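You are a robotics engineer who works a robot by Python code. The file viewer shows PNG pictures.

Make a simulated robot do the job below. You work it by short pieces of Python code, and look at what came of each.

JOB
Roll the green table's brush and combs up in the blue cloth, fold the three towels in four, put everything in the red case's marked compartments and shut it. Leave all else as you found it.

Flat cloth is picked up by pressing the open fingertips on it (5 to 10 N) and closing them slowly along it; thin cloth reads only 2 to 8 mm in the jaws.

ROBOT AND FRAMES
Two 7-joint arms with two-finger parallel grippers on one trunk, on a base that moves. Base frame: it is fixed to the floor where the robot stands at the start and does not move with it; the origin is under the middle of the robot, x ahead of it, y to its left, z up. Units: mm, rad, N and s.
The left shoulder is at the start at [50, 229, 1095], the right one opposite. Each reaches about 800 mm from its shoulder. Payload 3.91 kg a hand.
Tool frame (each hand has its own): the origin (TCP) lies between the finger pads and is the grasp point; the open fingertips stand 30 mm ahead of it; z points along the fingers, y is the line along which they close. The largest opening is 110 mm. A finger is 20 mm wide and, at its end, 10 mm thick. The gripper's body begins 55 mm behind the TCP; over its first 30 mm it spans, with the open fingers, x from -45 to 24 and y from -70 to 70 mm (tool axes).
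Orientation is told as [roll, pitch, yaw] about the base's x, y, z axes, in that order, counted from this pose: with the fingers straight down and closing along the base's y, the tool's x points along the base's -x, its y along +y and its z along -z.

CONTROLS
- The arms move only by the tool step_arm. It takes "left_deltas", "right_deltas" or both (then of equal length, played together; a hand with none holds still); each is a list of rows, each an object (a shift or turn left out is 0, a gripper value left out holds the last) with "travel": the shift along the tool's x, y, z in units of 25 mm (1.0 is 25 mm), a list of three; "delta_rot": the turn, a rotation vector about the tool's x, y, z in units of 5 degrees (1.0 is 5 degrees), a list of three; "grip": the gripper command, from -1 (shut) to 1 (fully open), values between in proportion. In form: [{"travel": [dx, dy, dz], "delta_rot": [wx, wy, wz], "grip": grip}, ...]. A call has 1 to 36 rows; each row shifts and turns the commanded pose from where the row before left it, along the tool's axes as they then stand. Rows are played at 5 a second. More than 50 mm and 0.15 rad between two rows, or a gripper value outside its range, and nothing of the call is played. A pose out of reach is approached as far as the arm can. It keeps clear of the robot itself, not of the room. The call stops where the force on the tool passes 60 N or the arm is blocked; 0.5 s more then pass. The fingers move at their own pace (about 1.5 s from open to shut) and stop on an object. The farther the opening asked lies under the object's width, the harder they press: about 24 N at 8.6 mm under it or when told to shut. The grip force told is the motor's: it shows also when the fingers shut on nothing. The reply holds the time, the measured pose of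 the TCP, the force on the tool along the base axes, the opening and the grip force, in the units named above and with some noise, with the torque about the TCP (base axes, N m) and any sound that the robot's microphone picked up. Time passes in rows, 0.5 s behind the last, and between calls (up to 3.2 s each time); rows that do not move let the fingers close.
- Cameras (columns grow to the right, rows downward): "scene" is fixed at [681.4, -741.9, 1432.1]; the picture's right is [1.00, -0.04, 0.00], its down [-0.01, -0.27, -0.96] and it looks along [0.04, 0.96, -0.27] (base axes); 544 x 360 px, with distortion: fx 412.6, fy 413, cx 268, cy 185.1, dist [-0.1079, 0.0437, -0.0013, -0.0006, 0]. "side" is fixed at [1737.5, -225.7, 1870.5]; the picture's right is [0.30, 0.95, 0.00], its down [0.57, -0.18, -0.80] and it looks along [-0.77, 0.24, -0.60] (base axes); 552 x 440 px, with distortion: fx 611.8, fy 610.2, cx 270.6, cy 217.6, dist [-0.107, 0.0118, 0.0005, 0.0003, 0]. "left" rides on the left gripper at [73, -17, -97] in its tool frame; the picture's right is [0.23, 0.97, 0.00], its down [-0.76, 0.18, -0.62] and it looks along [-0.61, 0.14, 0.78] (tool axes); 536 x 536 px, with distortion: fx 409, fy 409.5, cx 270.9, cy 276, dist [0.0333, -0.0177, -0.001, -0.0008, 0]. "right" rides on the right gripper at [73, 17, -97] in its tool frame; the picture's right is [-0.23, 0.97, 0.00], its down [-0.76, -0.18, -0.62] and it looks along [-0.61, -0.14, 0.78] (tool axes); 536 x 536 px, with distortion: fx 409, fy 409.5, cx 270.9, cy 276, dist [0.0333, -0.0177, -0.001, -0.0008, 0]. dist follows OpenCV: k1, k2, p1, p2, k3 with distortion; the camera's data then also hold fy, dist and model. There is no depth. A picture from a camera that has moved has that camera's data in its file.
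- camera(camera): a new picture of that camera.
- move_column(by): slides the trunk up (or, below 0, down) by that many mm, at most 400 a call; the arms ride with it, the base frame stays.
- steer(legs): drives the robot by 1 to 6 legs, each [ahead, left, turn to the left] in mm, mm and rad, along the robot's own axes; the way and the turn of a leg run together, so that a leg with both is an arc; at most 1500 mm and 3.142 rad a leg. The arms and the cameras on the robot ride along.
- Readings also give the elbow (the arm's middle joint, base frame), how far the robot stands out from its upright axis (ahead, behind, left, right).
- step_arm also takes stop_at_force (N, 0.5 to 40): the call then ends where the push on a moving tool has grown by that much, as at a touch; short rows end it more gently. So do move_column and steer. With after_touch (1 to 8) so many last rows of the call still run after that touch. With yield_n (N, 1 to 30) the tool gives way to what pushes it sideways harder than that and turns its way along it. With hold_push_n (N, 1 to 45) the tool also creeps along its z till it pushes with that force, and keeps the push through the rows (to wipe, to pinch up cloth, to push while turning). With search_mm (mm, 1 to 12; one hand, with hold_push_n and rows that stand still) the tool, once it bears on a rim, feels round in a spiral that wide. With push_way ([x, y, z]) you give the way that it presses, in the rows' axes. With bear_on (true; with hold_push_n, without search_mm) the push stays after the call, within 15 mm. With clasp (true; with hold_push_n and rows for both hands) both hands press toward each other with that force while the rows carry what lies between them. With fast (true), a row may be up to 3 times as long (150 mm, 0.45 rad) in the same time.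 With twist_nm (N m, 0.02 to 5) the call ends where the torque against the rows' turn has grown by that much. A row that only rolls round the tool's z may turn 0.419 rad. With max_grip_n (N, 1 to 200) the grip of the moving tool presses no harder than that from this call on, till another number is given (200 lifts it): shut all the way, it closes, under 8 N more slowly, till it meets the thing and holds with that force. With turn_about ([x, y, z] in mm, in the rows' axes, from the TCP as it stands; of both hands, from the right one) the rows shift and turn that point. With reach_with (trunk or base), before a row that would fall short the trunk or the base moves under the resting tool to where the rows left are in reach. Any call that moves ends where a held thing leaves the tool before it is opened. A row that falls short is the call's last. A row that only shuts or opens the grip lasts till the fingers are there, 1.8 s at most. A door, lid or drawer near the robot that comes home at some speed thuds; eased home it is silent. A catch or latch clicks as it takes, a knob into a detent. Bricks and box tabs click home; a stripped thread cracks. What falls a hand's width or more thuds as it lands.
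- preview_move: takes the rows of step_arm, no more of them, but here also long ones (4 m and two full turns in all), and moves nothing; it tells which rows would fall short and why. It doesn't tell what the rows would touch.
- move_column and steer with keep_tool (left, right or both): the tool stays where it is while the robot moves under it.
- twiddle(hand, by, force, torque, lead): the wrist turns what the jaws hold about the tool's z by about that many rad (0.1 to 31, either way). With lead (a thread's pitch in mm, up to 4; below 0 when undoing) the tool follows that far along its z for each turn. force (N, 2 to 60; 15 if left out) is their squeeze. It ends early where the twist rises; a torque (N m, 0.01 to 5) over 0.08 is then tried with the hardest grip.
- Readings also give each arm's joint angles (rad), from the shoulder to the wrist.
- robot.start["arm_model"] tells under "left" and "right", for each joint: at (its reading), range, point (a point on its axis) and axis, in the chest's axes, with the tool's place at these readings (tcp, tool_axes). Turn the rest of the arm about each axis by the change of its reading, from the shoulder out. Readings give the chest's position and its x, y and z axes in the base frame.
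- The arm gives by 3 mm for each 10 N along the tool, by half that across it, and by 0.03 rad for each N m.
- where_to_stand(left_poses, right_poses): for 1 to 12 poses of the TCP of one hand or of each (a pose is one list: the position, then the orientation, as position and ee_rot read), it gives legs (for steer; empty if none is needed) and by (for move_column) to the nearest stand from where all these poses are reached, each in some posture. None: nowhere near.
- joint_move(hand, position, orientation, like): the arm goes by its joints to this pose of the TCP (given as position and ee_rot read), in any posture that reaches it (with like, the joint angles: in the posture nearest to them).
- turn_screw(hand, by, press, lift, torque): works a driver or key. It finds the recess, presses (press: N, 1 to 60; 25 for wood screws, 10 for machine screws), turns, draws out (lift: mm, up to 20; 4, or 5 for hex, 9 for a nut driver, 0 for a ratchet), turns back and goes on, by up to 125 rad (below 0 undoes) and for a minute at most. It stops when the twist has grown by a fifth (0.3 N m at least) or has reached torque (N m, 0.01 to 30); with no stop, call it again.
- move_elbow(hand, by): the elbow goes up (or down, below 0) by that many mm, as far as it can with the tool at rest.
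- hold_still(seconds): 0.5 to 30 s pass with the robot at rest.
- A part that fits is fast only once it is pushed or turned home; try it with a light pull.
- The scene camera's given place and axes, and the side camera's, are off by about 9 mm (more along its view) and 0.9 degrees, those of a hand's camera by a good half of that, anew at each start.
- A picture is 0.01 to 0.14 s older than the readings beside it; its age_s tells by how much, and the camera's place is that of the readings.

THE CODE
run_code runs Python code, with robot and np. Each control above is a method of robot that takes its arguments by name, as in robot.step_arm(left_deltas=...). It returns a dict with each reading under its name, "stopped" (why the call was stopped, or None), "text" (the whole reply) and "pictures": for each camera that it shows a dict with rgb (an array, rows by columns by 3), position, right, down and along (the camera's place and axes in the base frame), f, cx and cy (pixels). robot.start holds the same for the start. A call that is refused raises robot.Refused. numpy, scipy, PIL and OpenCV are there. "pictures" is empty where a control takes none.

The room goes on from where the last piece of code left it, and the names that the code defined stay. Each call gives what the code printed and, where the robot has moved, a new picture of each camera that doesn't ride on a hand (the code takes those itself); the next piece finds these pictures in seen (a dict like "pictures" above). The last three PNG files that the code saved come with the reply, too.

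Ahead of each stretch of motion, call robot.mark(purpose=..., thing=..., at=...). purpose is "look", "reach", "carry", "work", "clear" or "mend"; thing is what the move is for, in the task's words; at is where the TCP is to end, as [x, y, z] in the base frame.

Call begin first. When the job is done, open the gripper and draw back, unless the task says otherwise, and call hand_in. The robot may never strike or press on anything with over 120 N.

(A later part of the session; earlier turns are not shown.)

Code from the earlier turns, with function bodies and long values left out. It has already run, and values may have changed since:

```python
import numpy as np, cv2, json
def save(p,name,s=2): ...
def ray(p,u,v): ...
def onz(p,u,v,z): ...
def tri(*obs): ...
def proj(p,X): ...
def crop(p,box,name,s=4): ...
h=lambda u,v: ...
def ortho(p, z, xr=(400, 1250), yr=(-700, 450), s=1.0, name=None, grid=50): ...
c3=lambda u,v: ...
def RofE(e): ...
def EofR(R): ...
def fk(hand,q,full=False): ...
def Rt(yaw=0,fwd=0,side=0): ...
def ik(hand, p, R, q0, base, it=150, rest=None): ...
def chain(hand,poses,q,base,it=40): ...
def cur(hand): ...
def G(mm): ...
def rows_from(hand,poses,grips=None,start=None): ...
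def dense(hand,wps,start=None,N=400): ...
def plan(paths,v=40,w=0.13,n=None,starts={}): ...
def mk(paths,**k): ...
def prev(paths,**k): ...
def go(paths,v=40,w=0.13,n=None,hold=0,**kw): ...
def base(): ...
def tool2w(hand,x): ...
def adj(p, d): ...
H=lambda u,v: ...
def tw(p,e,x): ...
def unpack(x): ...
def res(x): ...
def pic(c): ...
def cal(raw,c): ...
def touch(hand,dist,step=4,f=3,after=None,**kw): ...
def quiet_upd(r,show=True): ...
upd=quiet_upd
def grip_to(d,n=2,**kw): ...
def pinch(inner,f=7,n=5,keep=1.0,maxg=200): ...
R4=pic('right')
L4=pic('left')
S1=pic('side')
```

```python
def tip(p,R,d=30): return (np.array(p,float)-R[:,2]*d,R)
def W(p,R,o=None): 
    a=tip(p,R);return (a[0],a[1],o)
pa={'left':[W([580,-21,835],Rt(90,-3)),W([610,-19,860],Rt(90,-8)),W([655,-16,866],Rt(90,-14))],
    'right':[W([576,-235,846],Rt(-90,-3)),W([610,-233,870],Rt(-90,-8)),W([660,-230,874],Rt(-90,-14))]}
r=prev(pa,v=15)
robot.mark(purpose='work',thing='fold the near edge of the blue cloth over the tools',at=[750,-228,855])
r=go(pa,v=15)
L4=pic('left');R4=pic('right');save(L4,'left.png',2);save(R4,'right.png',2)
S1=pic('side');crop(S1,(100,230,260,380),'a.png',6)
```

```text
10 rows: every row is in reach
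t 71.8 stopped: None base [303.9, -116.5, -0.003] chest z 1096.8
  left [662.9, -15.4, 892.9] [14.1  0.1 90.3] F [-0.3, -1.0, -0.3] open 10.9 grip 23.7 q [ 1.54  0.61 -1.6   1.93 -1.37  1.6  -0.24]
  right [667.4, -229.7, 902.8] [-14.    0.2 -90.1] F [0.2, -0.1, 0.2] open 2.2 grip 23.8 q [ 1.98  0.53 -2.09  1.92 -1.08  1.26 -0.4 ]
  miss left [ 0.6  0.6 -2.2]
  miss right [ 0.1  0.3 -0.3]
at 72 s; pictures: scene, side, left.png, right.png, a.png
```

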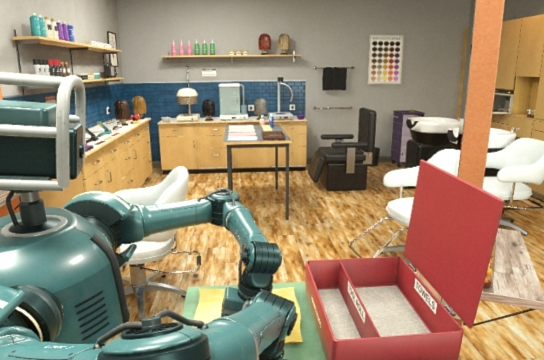

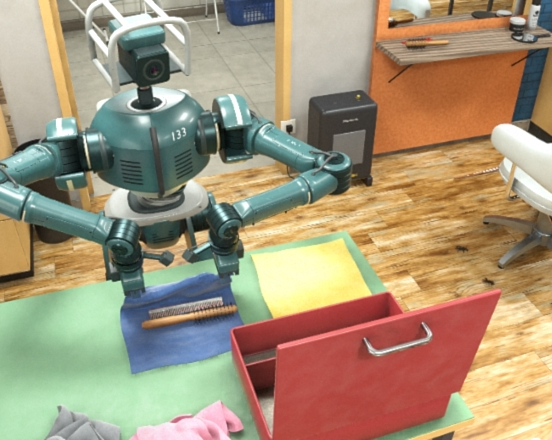

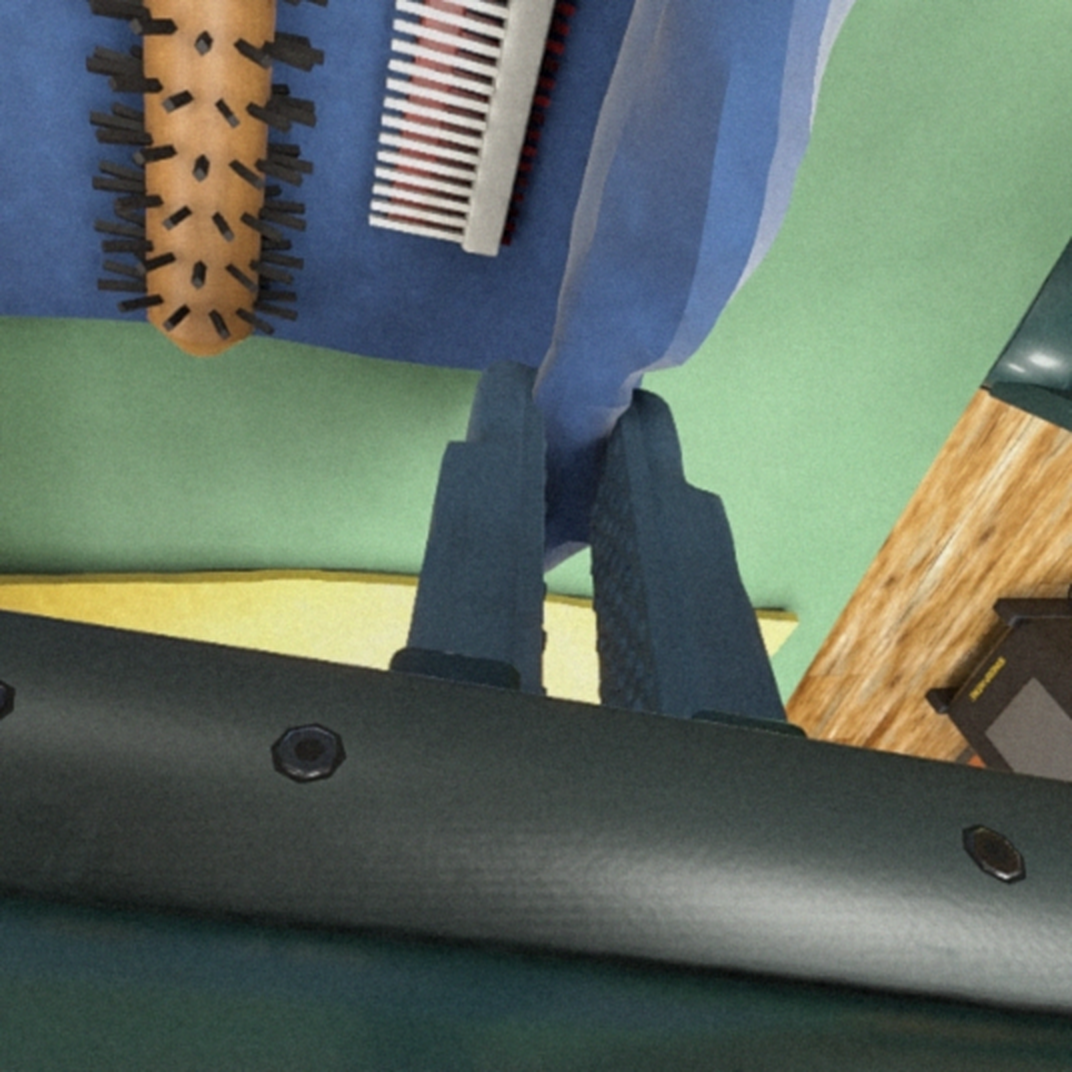

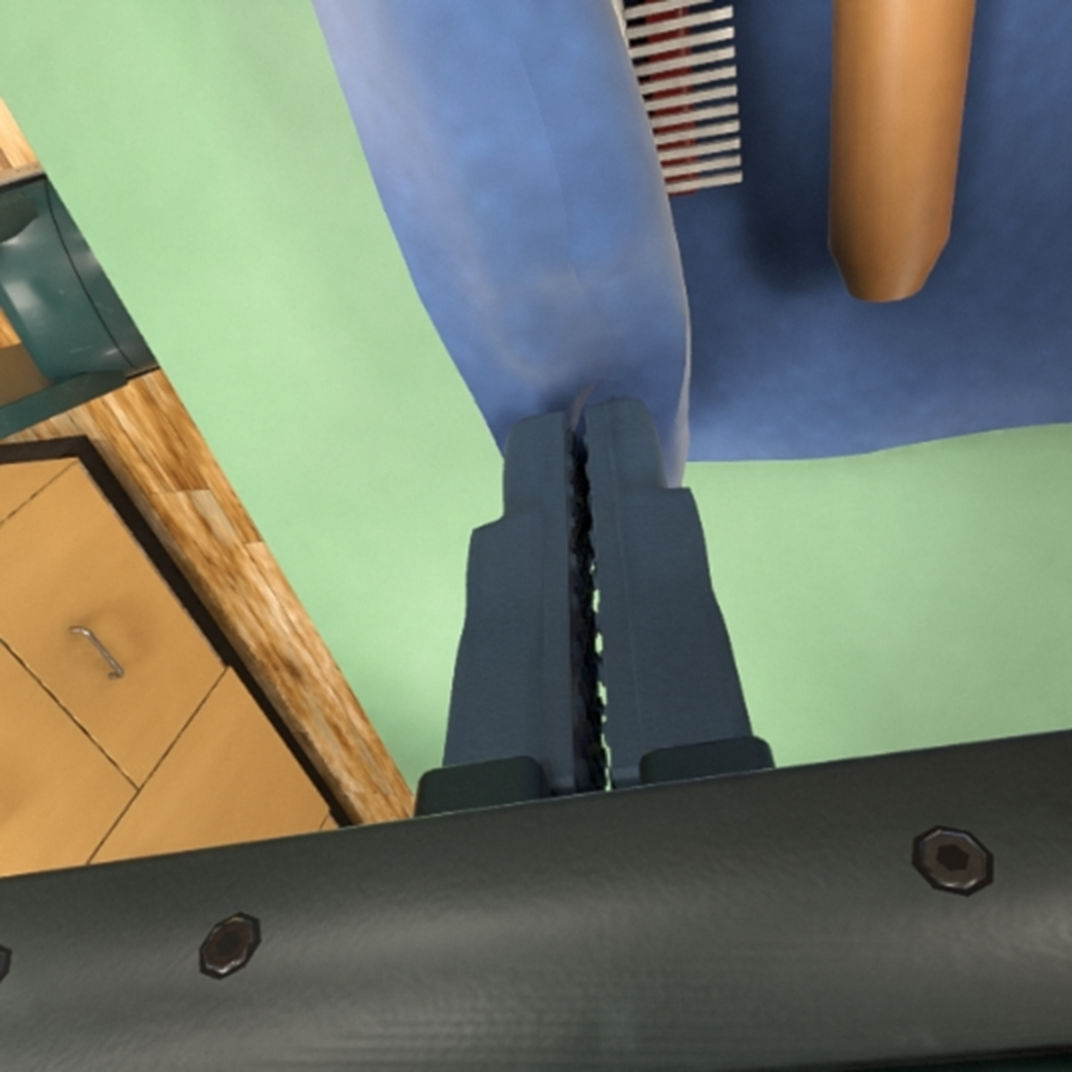

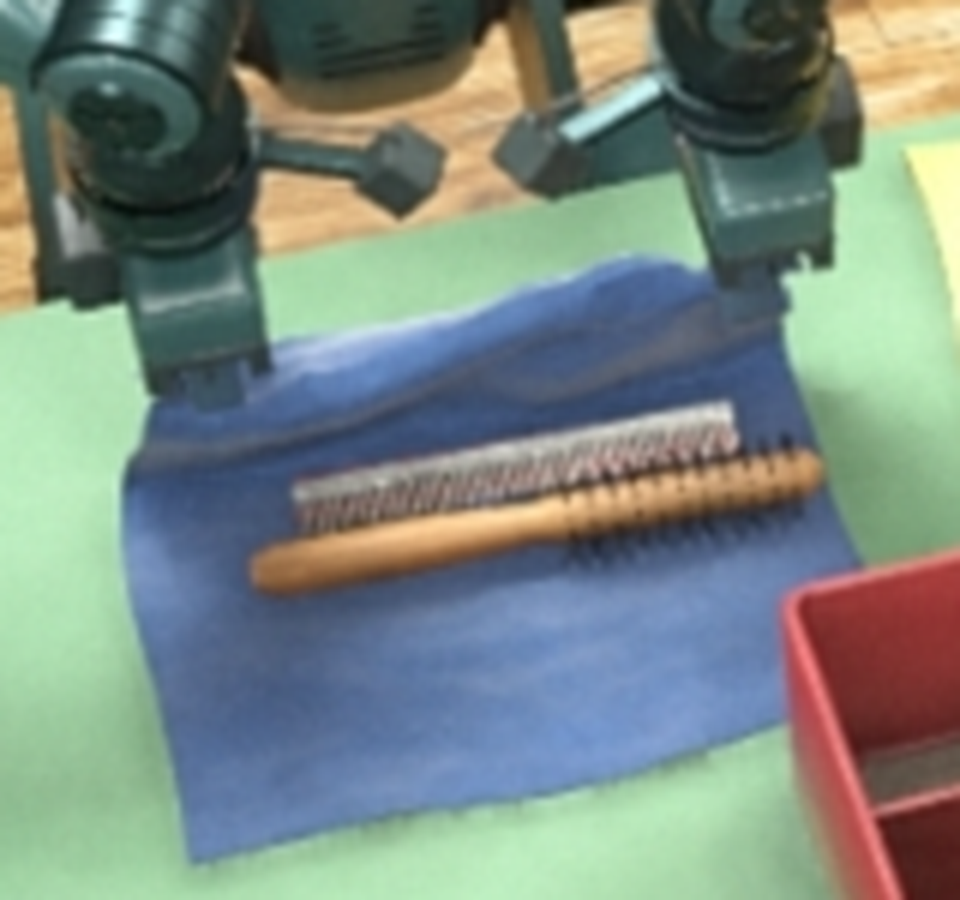

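```python
print('brush tip',onz(L4,*h(203,345),820).round(1),onz(L4,*h(208,10),820).round(1),'handle',onz(R4,*h(885,290),820).round(1),onz(R4,*h(903,10),820).round(1))
print('cloth edges',onz(L4,*h(140,321),801).round(1),onz(L4,*h(330,350),801).round(1),onz(R4,*h(850,455),801).round(1),onz(R4,*h(1060,424),801).round(1))
print('comb',onz(L4,*h(370,222),808).round(1),onz(R4,*h(742,181),808).round(1))
robot.mark(purpose='mend',thing='centre the brush on the blue cloth',at=[712,-172,836])
r=grip_to({'right':40},n=1)
r=go({'right':[([690,-222,915],Rt(-90,-6,8),40),([711,-196,880],Rt(-90,0,20),40)]},v=20)
R4=pic('right');save(R4,'right.png',2)
S1=pic('side');crop(S1,(100,230,260,380),'a.png',6)
```

```text
brush tip [716.3  -0.6 820. ] [714.5 -57.8 820. ] handle [ 710.4 -230.6  820. ] [ 712.  -183.3  820. ]
cloth edges [730.    5.2 801. ] [690.6   6.8 801. ] [ 704.3 -282.1  801. ] [ 750.  -277.3  801. ]
comb [685.3 -25.8 808. ] [ 683.7 -208.7  808. ]
t 72.8 stopped: None base [303.9, -116.5, -0.003] chest z 1096.8
  left [662.7, -15.3, 893.1] [14.   0.1 90.3] F [-0.4, -1.1, -0.2] open 10.9 grip 24.1 q [ 1.54  0.61 -1.6   1.93 -1.37  1.6  -0.24]
  right [667.5, -230.0, 903.0] [-14.    0.2 -90.2] F [0.1, -0.2, 0.1] open 40.0 grip 0.1 q [ 1.98  0.53 -2.09  1.92 -1.08  1.26 -0.4 ]
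  extra {'left_mean force': [-0.34, -1.15, -0.26], 'right_mean force': [0.06, -0.12, 0.07]}
t 74.4 stopped: None base [303.9, -116.5, -0.003] chest z 1097.1
  left [662.9, -15.2, 892.9] [14.   0.1 90.3] F [-0.5, -1.1, -0.2] open 10.9 grip 24.2 q [ 1.54  0.61 -1.6   1.93 -1.38  1.6  -0.24]
  right [711.1, -195.7, 879.4] [ -0.2  19.7 -89.7] F [0.2, -0.4, -0.1] open 40.0 grip 0.0 q [ 1.88  0.63 -2.07  1.95 -1.29  0.87 -0.43]
  miss right [ 0.1  0.3 -0.6]
at 74 s; pictures: scene, side, right.png, a.png
```

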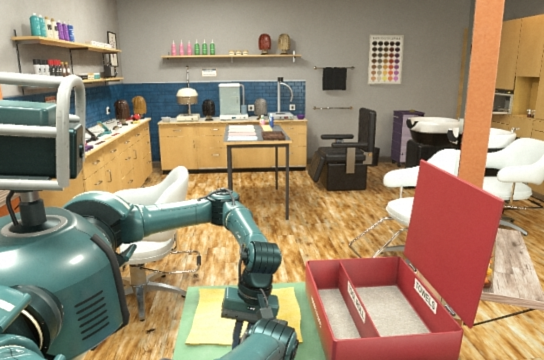

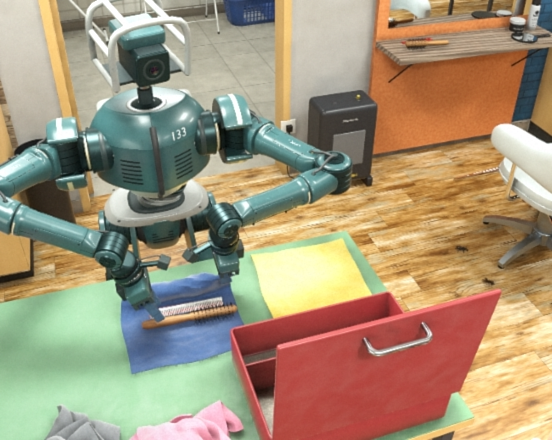

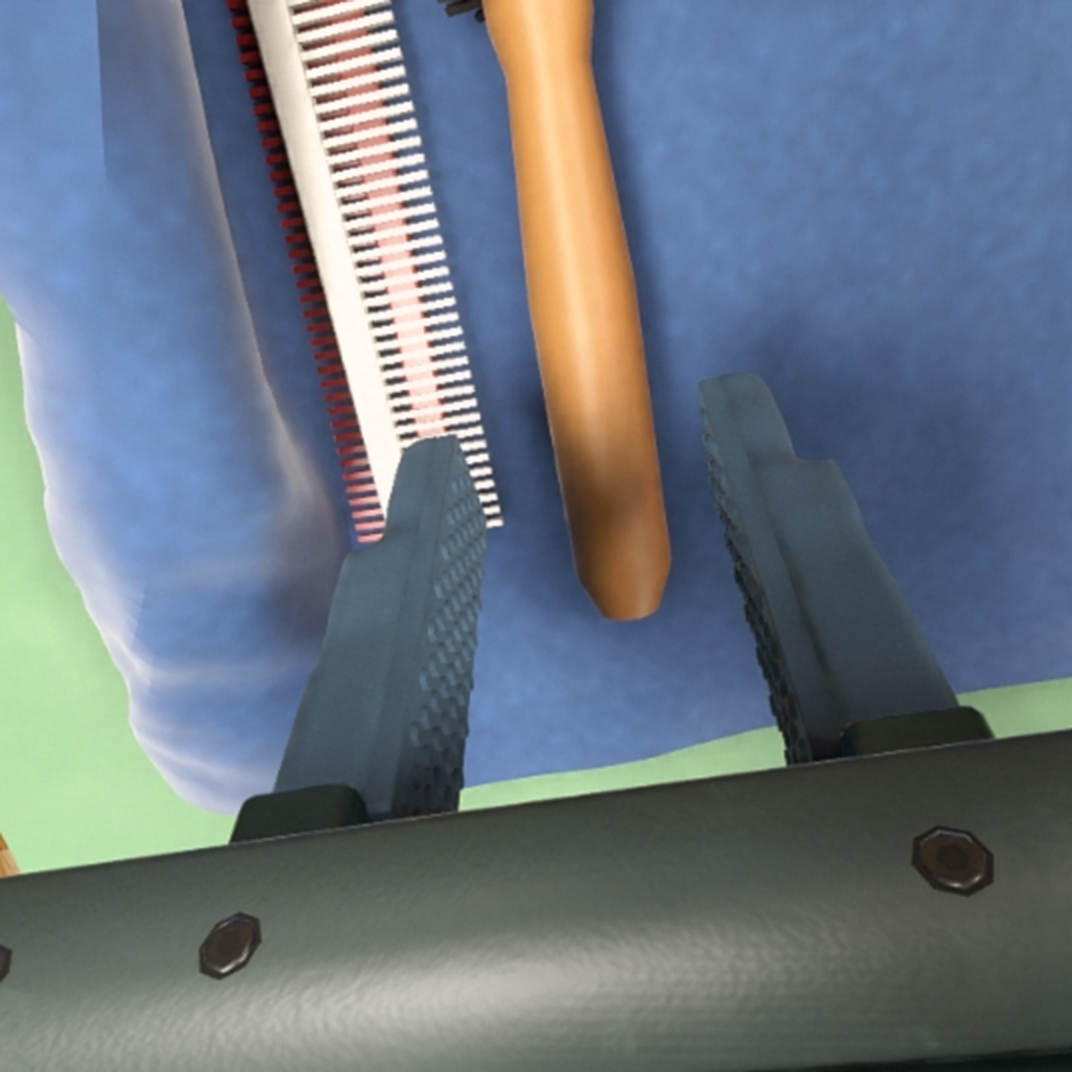

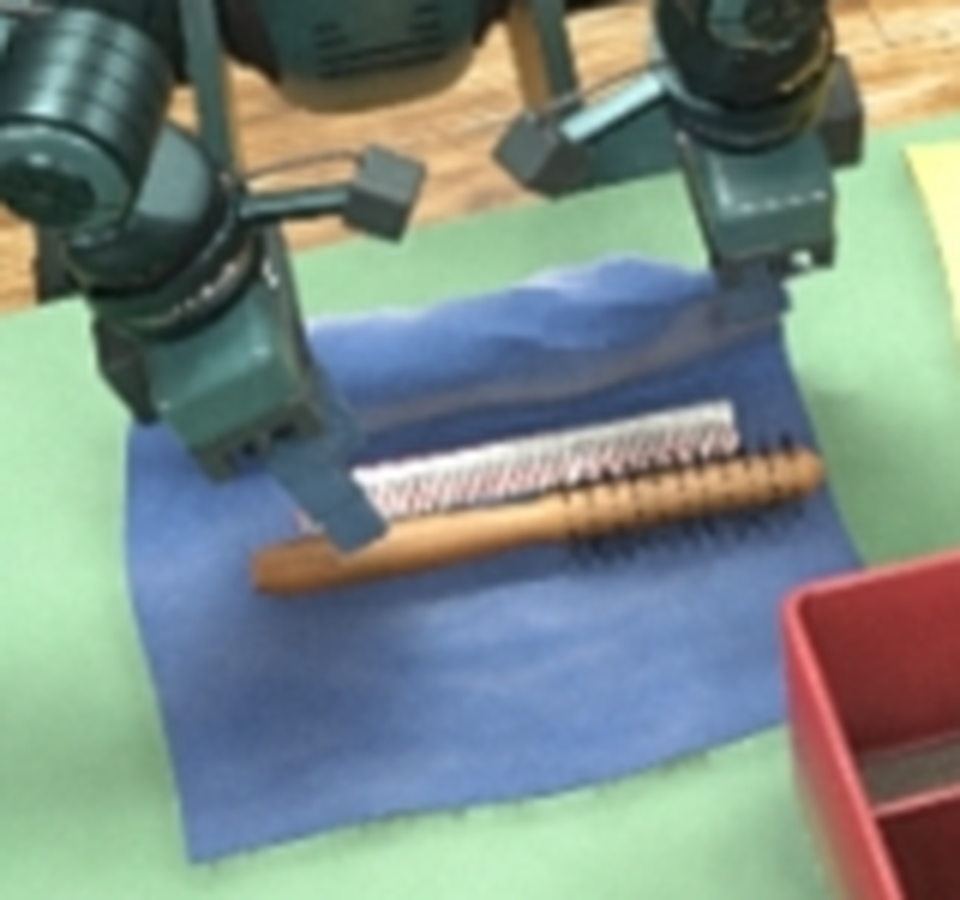

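```python
Rs=Rt(-90,0,20)
print([onz(R4,*h(*uv),820).round(1) for uv in [(555,100),(590,380),(630,612)]])
r=go({'right':[W([712,-166,813],Rs,34)]},v=14)
r=upd(robot.step_arm(right_deltas=[{'grip':-1}],max_grip_n=200))
r=go({'right':[W([712,-167,823],Rs),W([709,-186,824],Rs),W([706,-189,814],Rs)]},v=8)
R4=pic('right');save(R4,'right.png',2);L4=pic('left');save(L4,'left.png',2)
```

```text
[array([ 715.5, -125.8,  820. ]), array([ 712. , -176.7,  820. ]), array([ 710.9, -229. ,  820. ])]
t 75.9 stopped: None base [303.9, -116.5, -0.003] chest z 1097.1
  left [662.8, -15.3, 892.9] [14.   0.1 90.3] F [-0.4, -1.1, -0.2] open 10.9 grip 23.9 q [ 1.54  0.61 -1.6   1.93 -1.38  1.6  -0.24]
  right [711.9, -176.6, 841.5] [ -0.1  19.7 -90.1] F [0.0, -0.4, -0.1] open 34.2 grip 0.1 q [ 1.8   0.55 -2.1   1.91 -1.38  0.8  -0.36]
  miss right [-0.1 -0.3  0.3]
t 76.4 stopped: None base [303.9, -116.5, -0.003] chest z 1097.1
  left [662.8, -15.2, 892.9] [14.   0.1 90.3] F [-0.5, -1.1, -0.2] open 10.9 grip 23.9 q [ 1.54  0.61 -1.6   1.93 -1.38  1.6  -0.24]
  right [711.9, -176.8, 841.3] [ -0.1  20.3 -90.2] F [0.2, -0.5, 0.0] open 21.3 grip 23.8 q [ 1.8   0.56 -2.1   1.91 -1.38  0.79 -0.36]
  extra {'left_mean force': [-0.44, -1.11, -0.22], 'right_mean force': [0.02, -0.43, -0.06]}
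t 78.1 stopped: None base [303.9, -116.5, -0.003] chest z 1097.1
  left [662.8, -15.2, 892.9] [14.   0.1 90.3] F [-0.4, -1.2, -0.2] open 10.9 grip 24.1 q [ 1.54  0.61 -1.6   1.93 -1.38  1.6  -0.24]
  right [705.8, -199.0, 842.7] [  0.4  19.7 -90. ] F [0.1, -0.3, -0.8] open 21.3 grip 23.7 q [ 1.81  0.63 -2.12  1.96 -1.4   0.8  -0.38]
  miss right [-0.2  0.3  0.5]
at 78 s; pictures: scene, side, right.png, left.png
```

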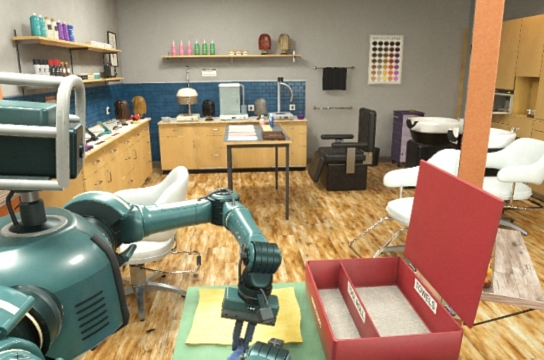

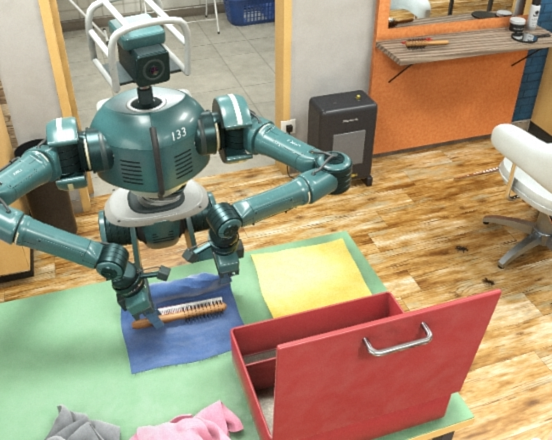

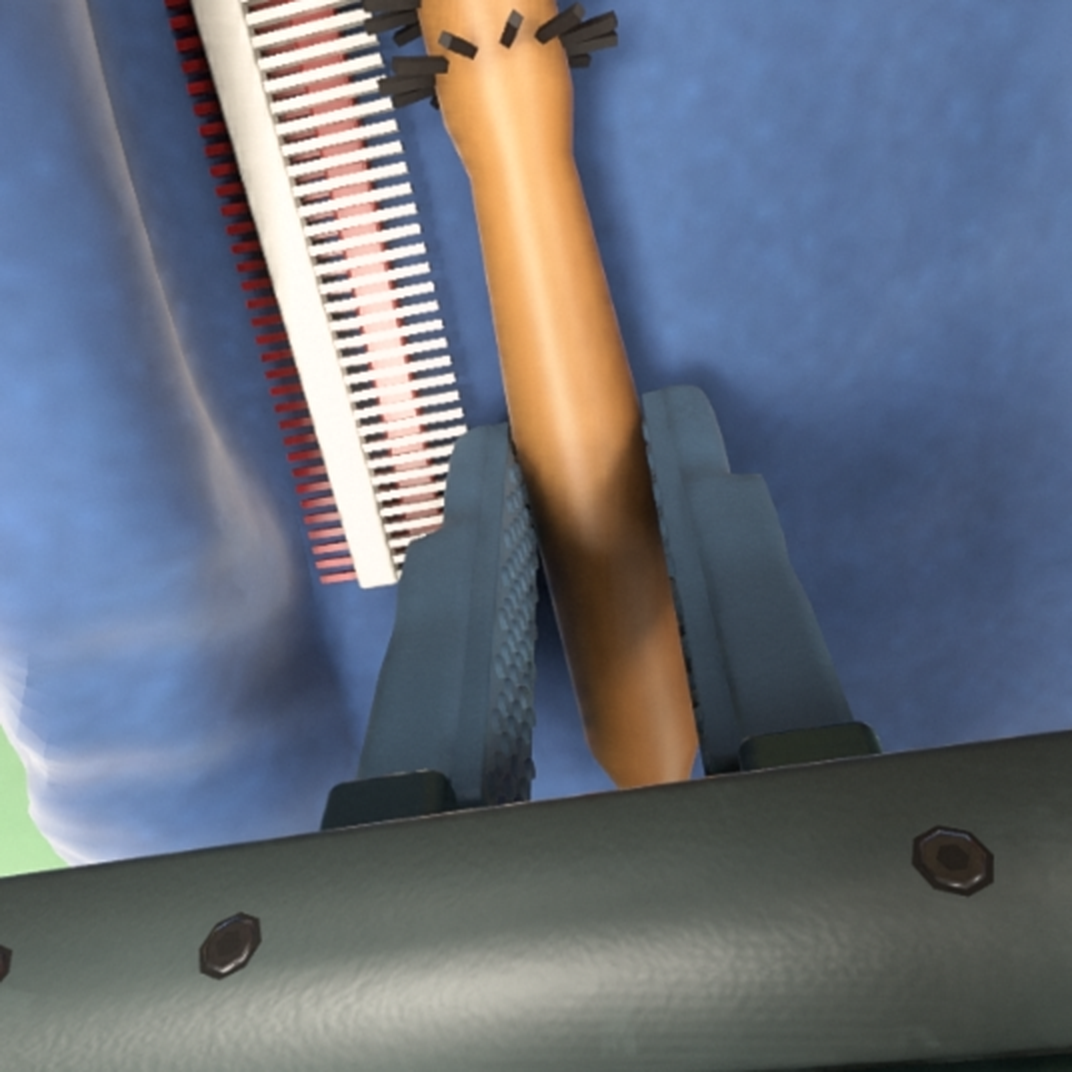

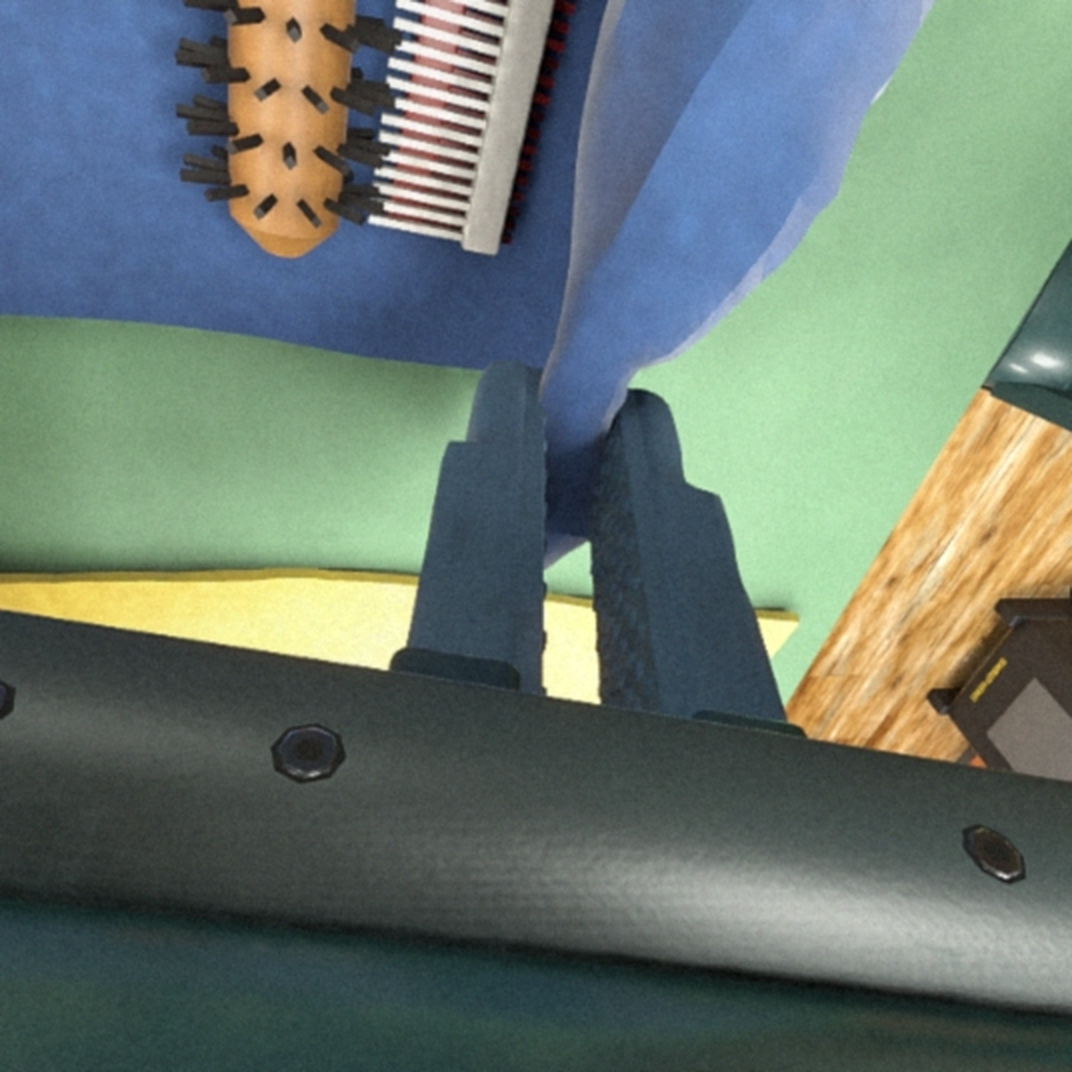

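```python
p,R=cur('right')
r=upd(robot.step_arm(right_deltas=[{'travel':(R.T@np.array([0,0,-1.2])/25).tolist()},{'grip':G(26)},{'grip':G(34)}]))
robot.mark(purpose='reach',thing='right corner of the blue cloth',at=[615,-240,900])
r=go({'right':[W([705,-203,860],Rt(-90,0,16),40),W([625,-238,885],Rt(-90,0,0),60)]},v=25)
R4=pic('right');save(R4,'right.png',2)
S1=pic('side');crop(S1,(100,230,260,380),'a.png',6)
```

```text
t 79.2 stopped: None base [303.9, -116.5, -0.003] chest z 1097.1
  left [662.8, -15.2, 892.9] [14.   0.1 90.3] F [-0.5, -1.1, -0.2] open 10.9 grip 24.5 q [ 1.54  0.61 -1.6   1.93 -1.38  1.6  -0.24]
  right [706.1, -199.2, 841.7] [  0.4  19.7 -90. ] F [-0.1, -0.2, 0.1] open 34.2 grip 0.1 q [ 1.81  0.63 -2.12  1.96 -1.4   0.8  -0.38]
  extra {'left_mean force': [-0.46, -1.15, -0.17], 'right_mean force': [-0.05, -0.15, -0.06]}
t 81.1 stopped: None base [303.9, -116.5, -0.003] chest z 1097.3
  left [662.8, -15.2, 892.9] [14.   0.1 90.3] F [-0.3, -1.1, -0.1] open 10.9 grip 24.0 q [ 1.54  0.61 -1.6   1.93 -1.38  1.6  -0.24]
  right [625.1, -238.3, 915.2] [  0.1  -0.1 -90. ] F [0.2, -0.4, 0.1] open 60.2 grip 0.0 q [ 2.13  0.59 -2.13  2.26 -1.33  1.12 -0.1 ]
  miss right [ 0.1 -0.3  0.2]
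at 81 s; pictures: scene, side, right.png, a.png
```

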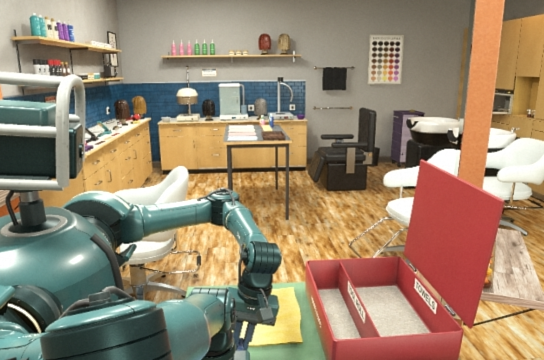

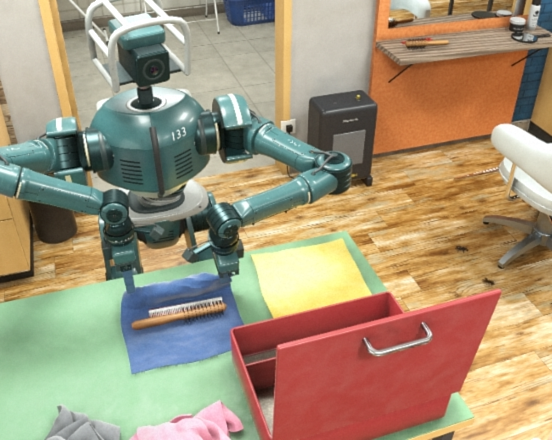

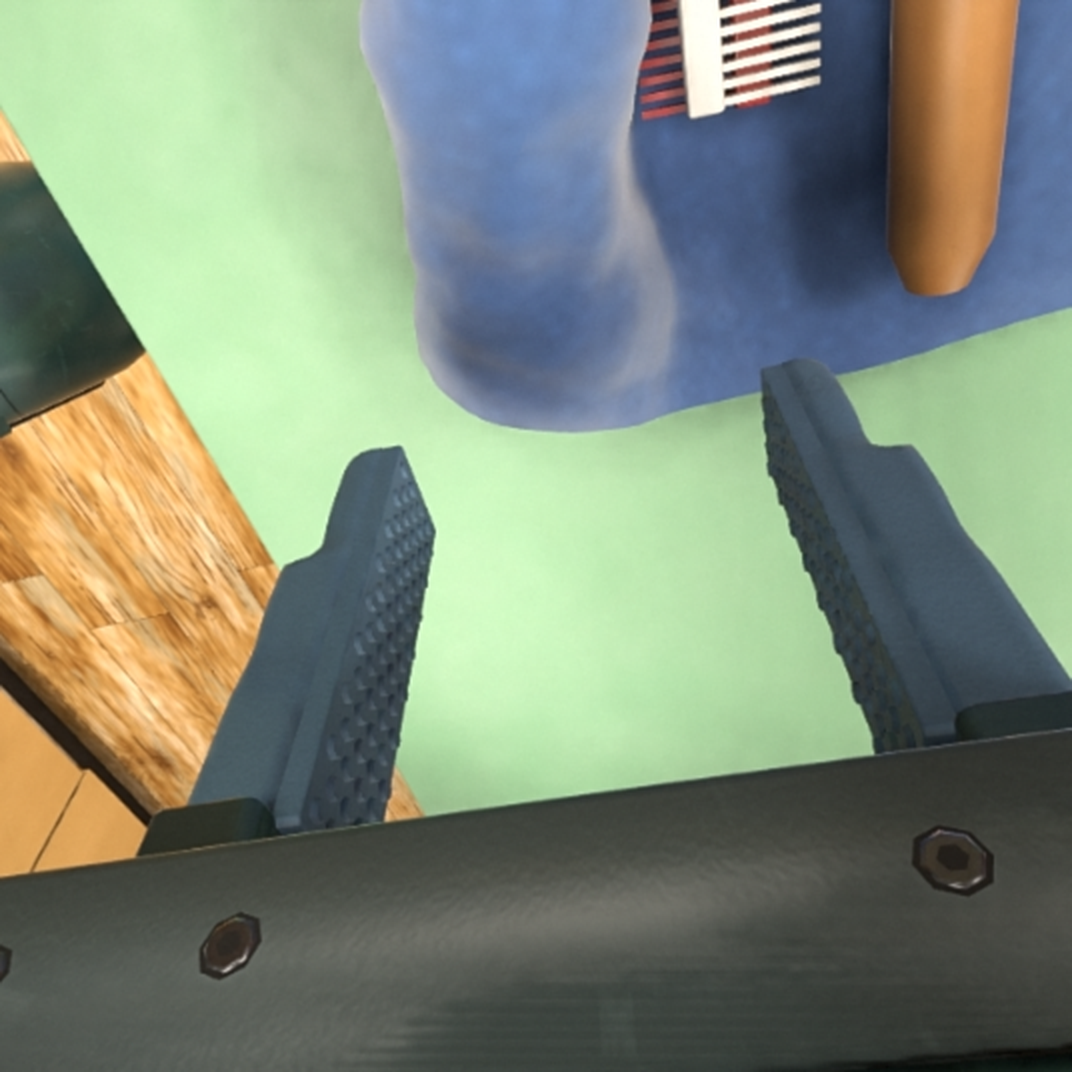

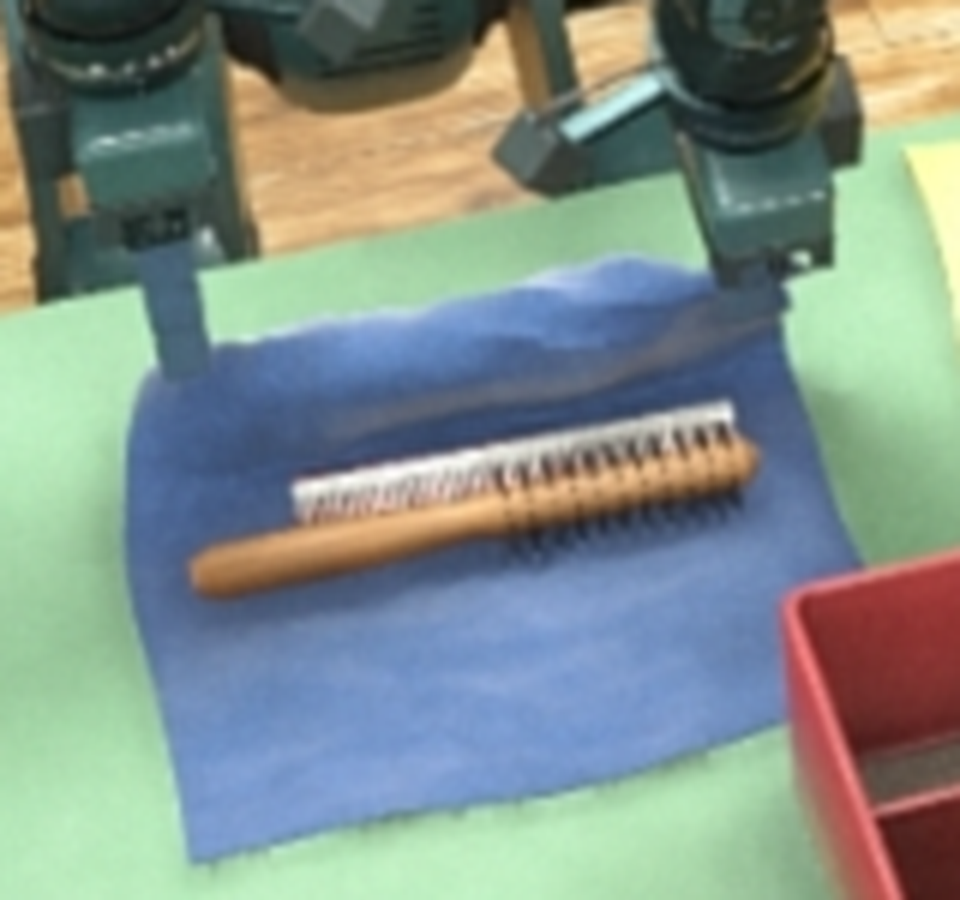

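```python
for z in (801,815,830):
    print(z,'rear',[onz(R4,*h(*uv),z).round() for uv in [(362,30),(400,180),(415,300),(440,390)]],'end',[onz(R4,*h(*uv),z).round() for uv in [(500,425),(570,432),(660,418)]],'front',[onz(R4,*h(*uv),z).round() for uv in [(630,150),(675,300)]])
c6=lambda u,v:(100+(u-2.5)/6,230+(v-2.5)/6)
for uv in [(140,385),(215,343),(330,317)]:
    print([onz(S1,*c6(*uv),z).round() for z in (815,830,845)])
```

```text
801 rear [array([ 592., -177.,  801.]), array([ 590., -207.,  801.]), array([ 584., -235.,  801.]), array([ 583., -260.,  801.])] end [array([ 596., -275.,  801.]), array([ 615., -282.,  801.]), array([ 641., -283.,  801.])] front [array([ 644., -213.,  801.]), array([ 649., -250.,  801.])]
815 rear [array([ 595., -176.,  815.]), array([ 593., -204.,  815.]), array([ 588., -230.,  815.]), array([ 586., -254.,  815.])] end [array([ 598., -267.,  815.]), array([ 616., -274.,  815.]), array([ 640., -275.,  815.])] front [array([ 643., -209.,  815.]), array([ 648., -244.,  815.])]
830 rear [array([ 598., -175.,  830.]), array([ 596., -201.,  830.]), array([ 591., -225.,  830.]), array([ 590., -247.,  830.])] end [array([ 601., -259.,  830.]), array([ 618., -265.,  830.]), array([ 640., -266.,  830.])] front [array([ 642., -206.,  830.]), array([ 647., -238.,  830.])]
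[array([ 589., -261.,  815.]), array([ 605., -261.,  830.]), array([ 622., -260.,  845.])]
[array([ 573., -228.,  815.]), array([ 590., -228.,  830.]), array([ 606., -228.,  845.])]
[array([ 571., -179.,  815.]), array([ 588., -180.,  830.]), array([ 604., -181.,  845.])]
at 81 s; pictures: none, as the robot has not moved
```

```python
r=go({'right':[W([598,-238,850],Rt(-90),40),W([594,-238,806],Rt(-90),40)]},v=15)
R4=pic('right');save(R4,'right.png',2)
```

```text
t 83.0 stopped: None base [303.9, -116.5, -0.003] chest z 1098.0
  left [662.8, -15.2, 893.3] [14.   0.1 90.3] F [-0.1, -1.5, -0.2] open 10.9 grip 23.7 q [ 1.54  0.61 -1.6   1.93 -1.38  1.6  -0.24]
  right [593.6, -237.3, 835.7] [ -0.3   0.3 -90. ] F [0.1, 0.0, 0.2] open 40.3 grip 0.2 q [ 1.95  0.53 -2.25  2.33 -1.65  1.    0.13]
  miss right [-0.4  0.7 -0.3]
at 83 s; pictures: scene, side, right.png
```

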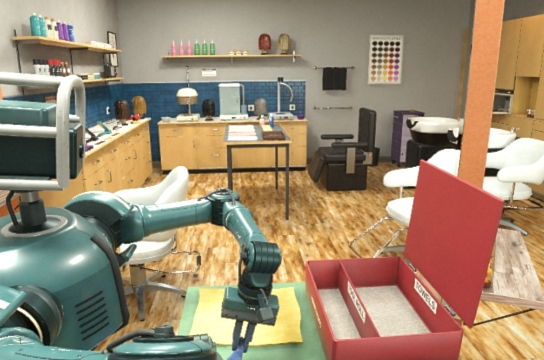

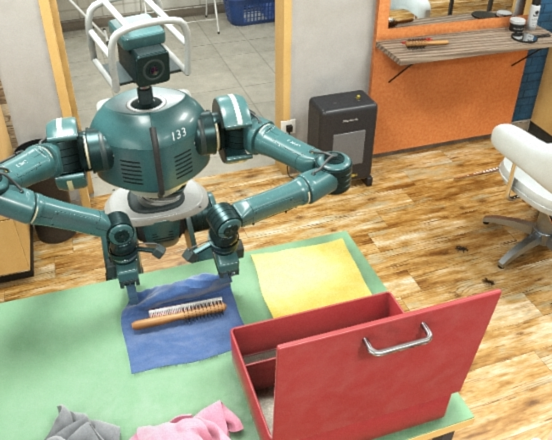

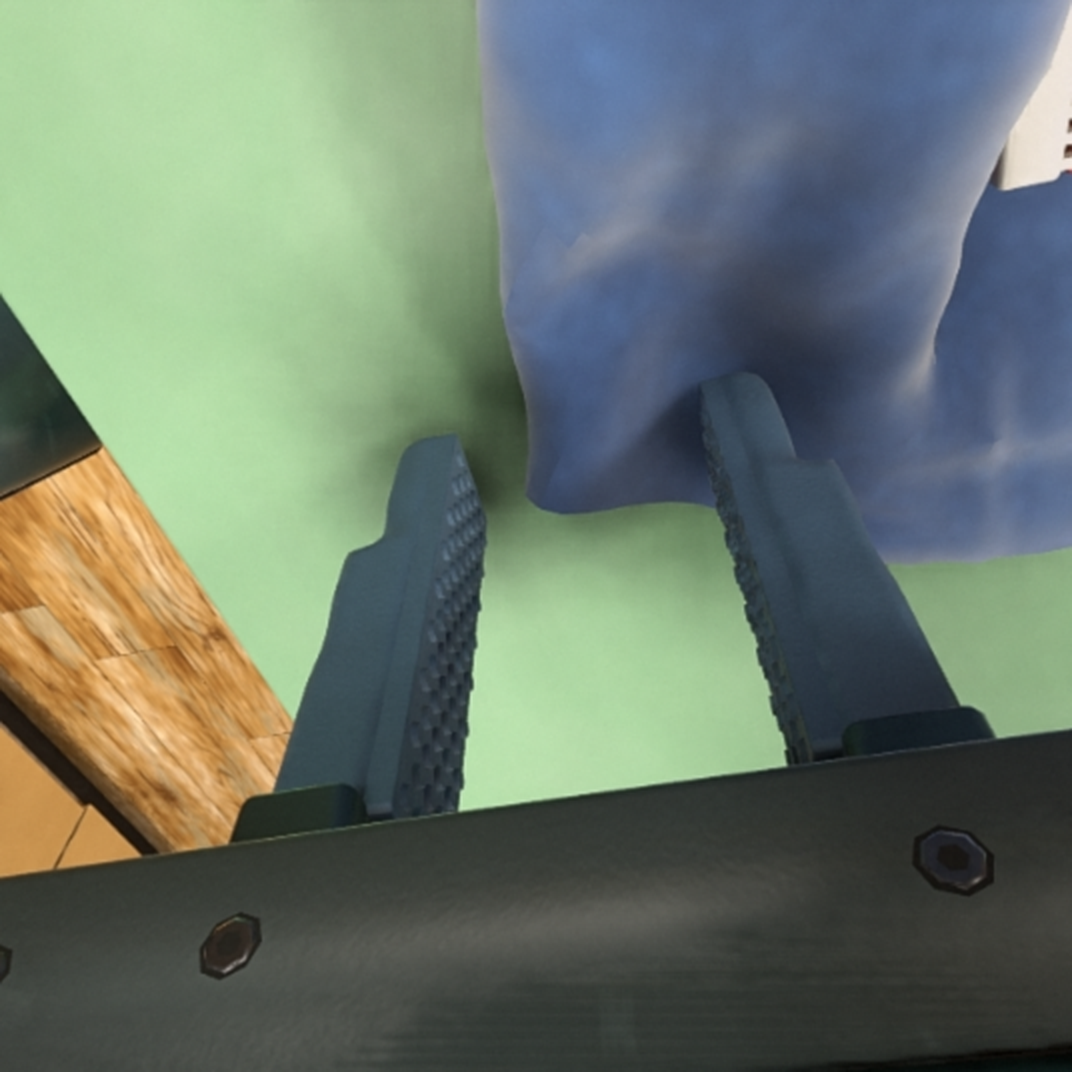

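```python
robot.mark(purpose='work',thing='pinch the right corner of the blue cloth',at=[603,-238,833])
r=pinch({'right':[1,0,0]},f=4,n=6,keep=0.6)
R4=pic('right');save(R4,'right.png',2)
```

```text
t 85.1 stopped: None base [303.9, -116.5, -0.003] chest z 1098.0
  left [662.6, -15.2, 892.9] [14.   0.1 90.3] F [-0.1, -1.6, -0.4] open 10.9 grip 24.2 q [ 1.53  0.61 -1.6   1.93 -1.38  1.59 -0.24]
  right [604.1, -237.4, 833.3] [ -0.3   0.3 -89.8] F [-0.7, 0.0, 3.7] open 4.5 grip 4.3 q [ 1.94  0.53 -2.25  2.29 -1.64  1.    0.09]
  extra {'left_mean force': [-0.15, -1.6, -0.35], 'right_mean force': [-0.66, 0.23, 3.46]}
at 85 s; pictures: scene, side, right.png
```

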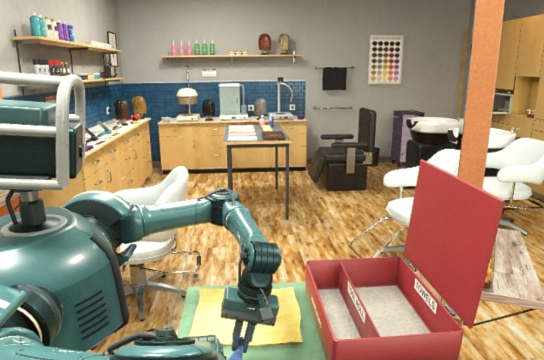

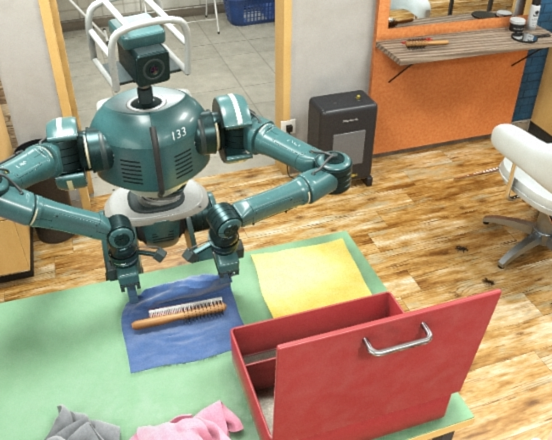

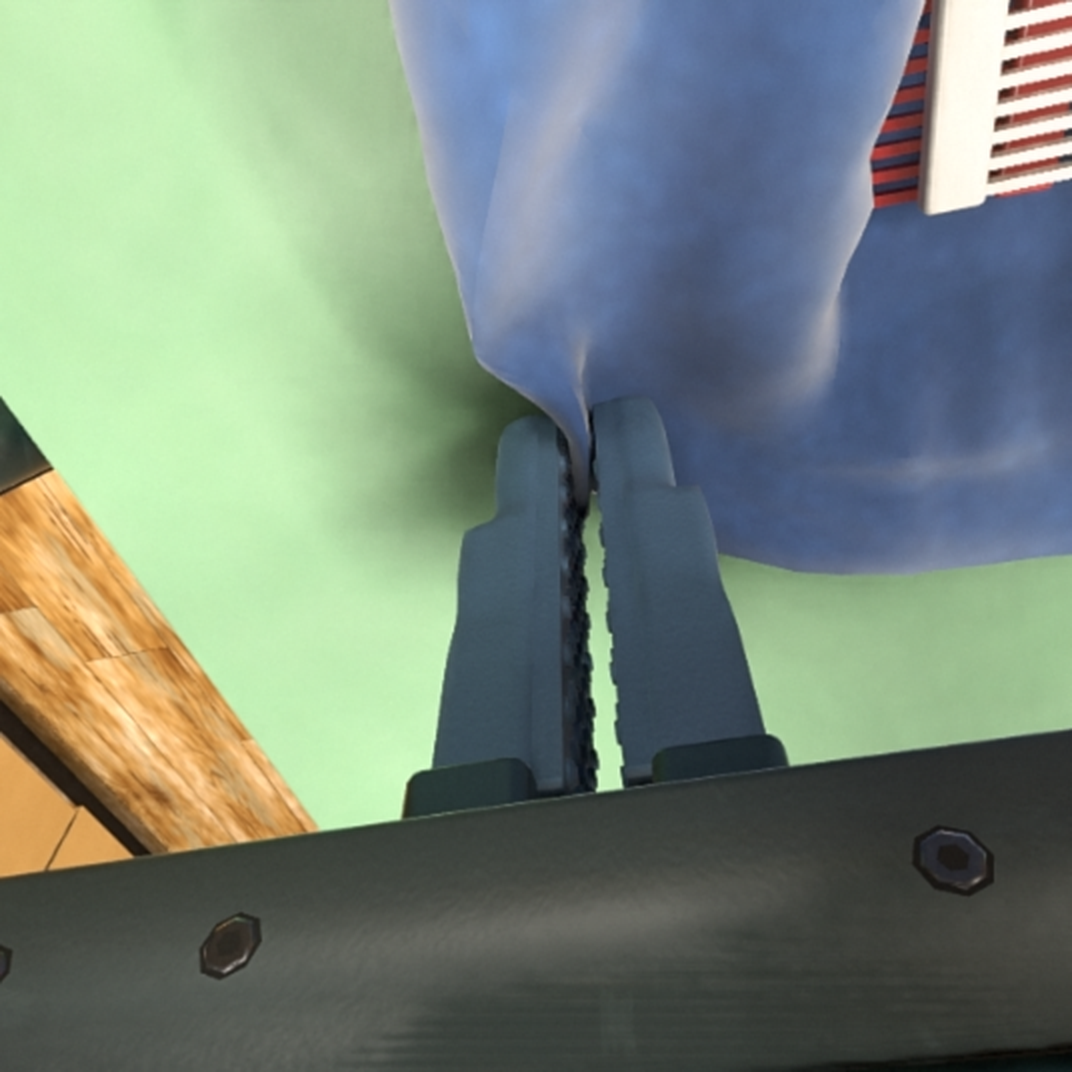

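```python
r=upd(robot.step_arm(right_deltas=[{'grip':-1}]))
robot.mark(purpose='work',thing='fold the near edge of the blue cloth over the tools',at=[732,-236,875])
pa={'left':[W([655,-16,863],Rt(90,-14)),W([660,-16,862],Rt(90,-15)),W([695,-16,858],Rt(90,-20)),W([722,-16,848],Rt(90,-22))],
    'right':[W([612,-236,840],Rt(-90,-4)),W([655,-234,862],Rt(-90,-14)),W([698,-234,858],Rt(-90,-20)),W([728,-234,846],Rt(-90,-22))]}
r=go(pa,v=14)
L4=pic('left');R4=pic('right');save(L4,'left.png',2);save(R4,'right.png',2)
S1=pic('side');crop(S1,(100,230,260,380),'a.png',6)
```

```text
t 85.4 stopped: None base [303.9, -116.5, -0.003] chest z 1098.0
  left [662.6, -15.2, 892.9] [14.   0.1 90.3] F [-0.2, -1.6, -0.4] open 10.9 grip 23.6 q [ 1.53  0.61 -1.6   1.93 -1.38  1.6  -0.24]
  right [604.1, -237.4, 833.3] [ -0.3   0.3 -89.8] F [-0.6, 0.1, 3.8] open 4.5 grip 4.5 q [ 1.94  0.53 -2.25  2.29 -1.64  1.    0.09]
  extra {'left_mean force': [-0.16, -1.64, -0.35], 'right_mean force': [-0.71, 0.09, 3.83]}
t 88.7 stopped: None base [303.9, -116.5, -0.003] chest z 1095.8
  left [732.7, -16.3, 875.7] [22.  -0.3 89.8] F [-0.4, -1.4, -0.3] open 10.9 grip 24.4 q [ 1.51  0.47 -1.63  1.5  -1.29  1.68 -0.52]
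  right [738.7, -234.1, 872.7] [-21.8   0.1 -90.3] F [-0.2, -0.2, 0.3] open 2.5 grip 24.0 q [ 1.8   0.41 -2.06  1.49 -1.    1.43 -0.68]
  miss left [-0.5 -0.3 -0.1]
  miss right [-0.5 -0.1 -1.1]
at 89 s; pictures: scene, side, left.png, right.png, a.png
```

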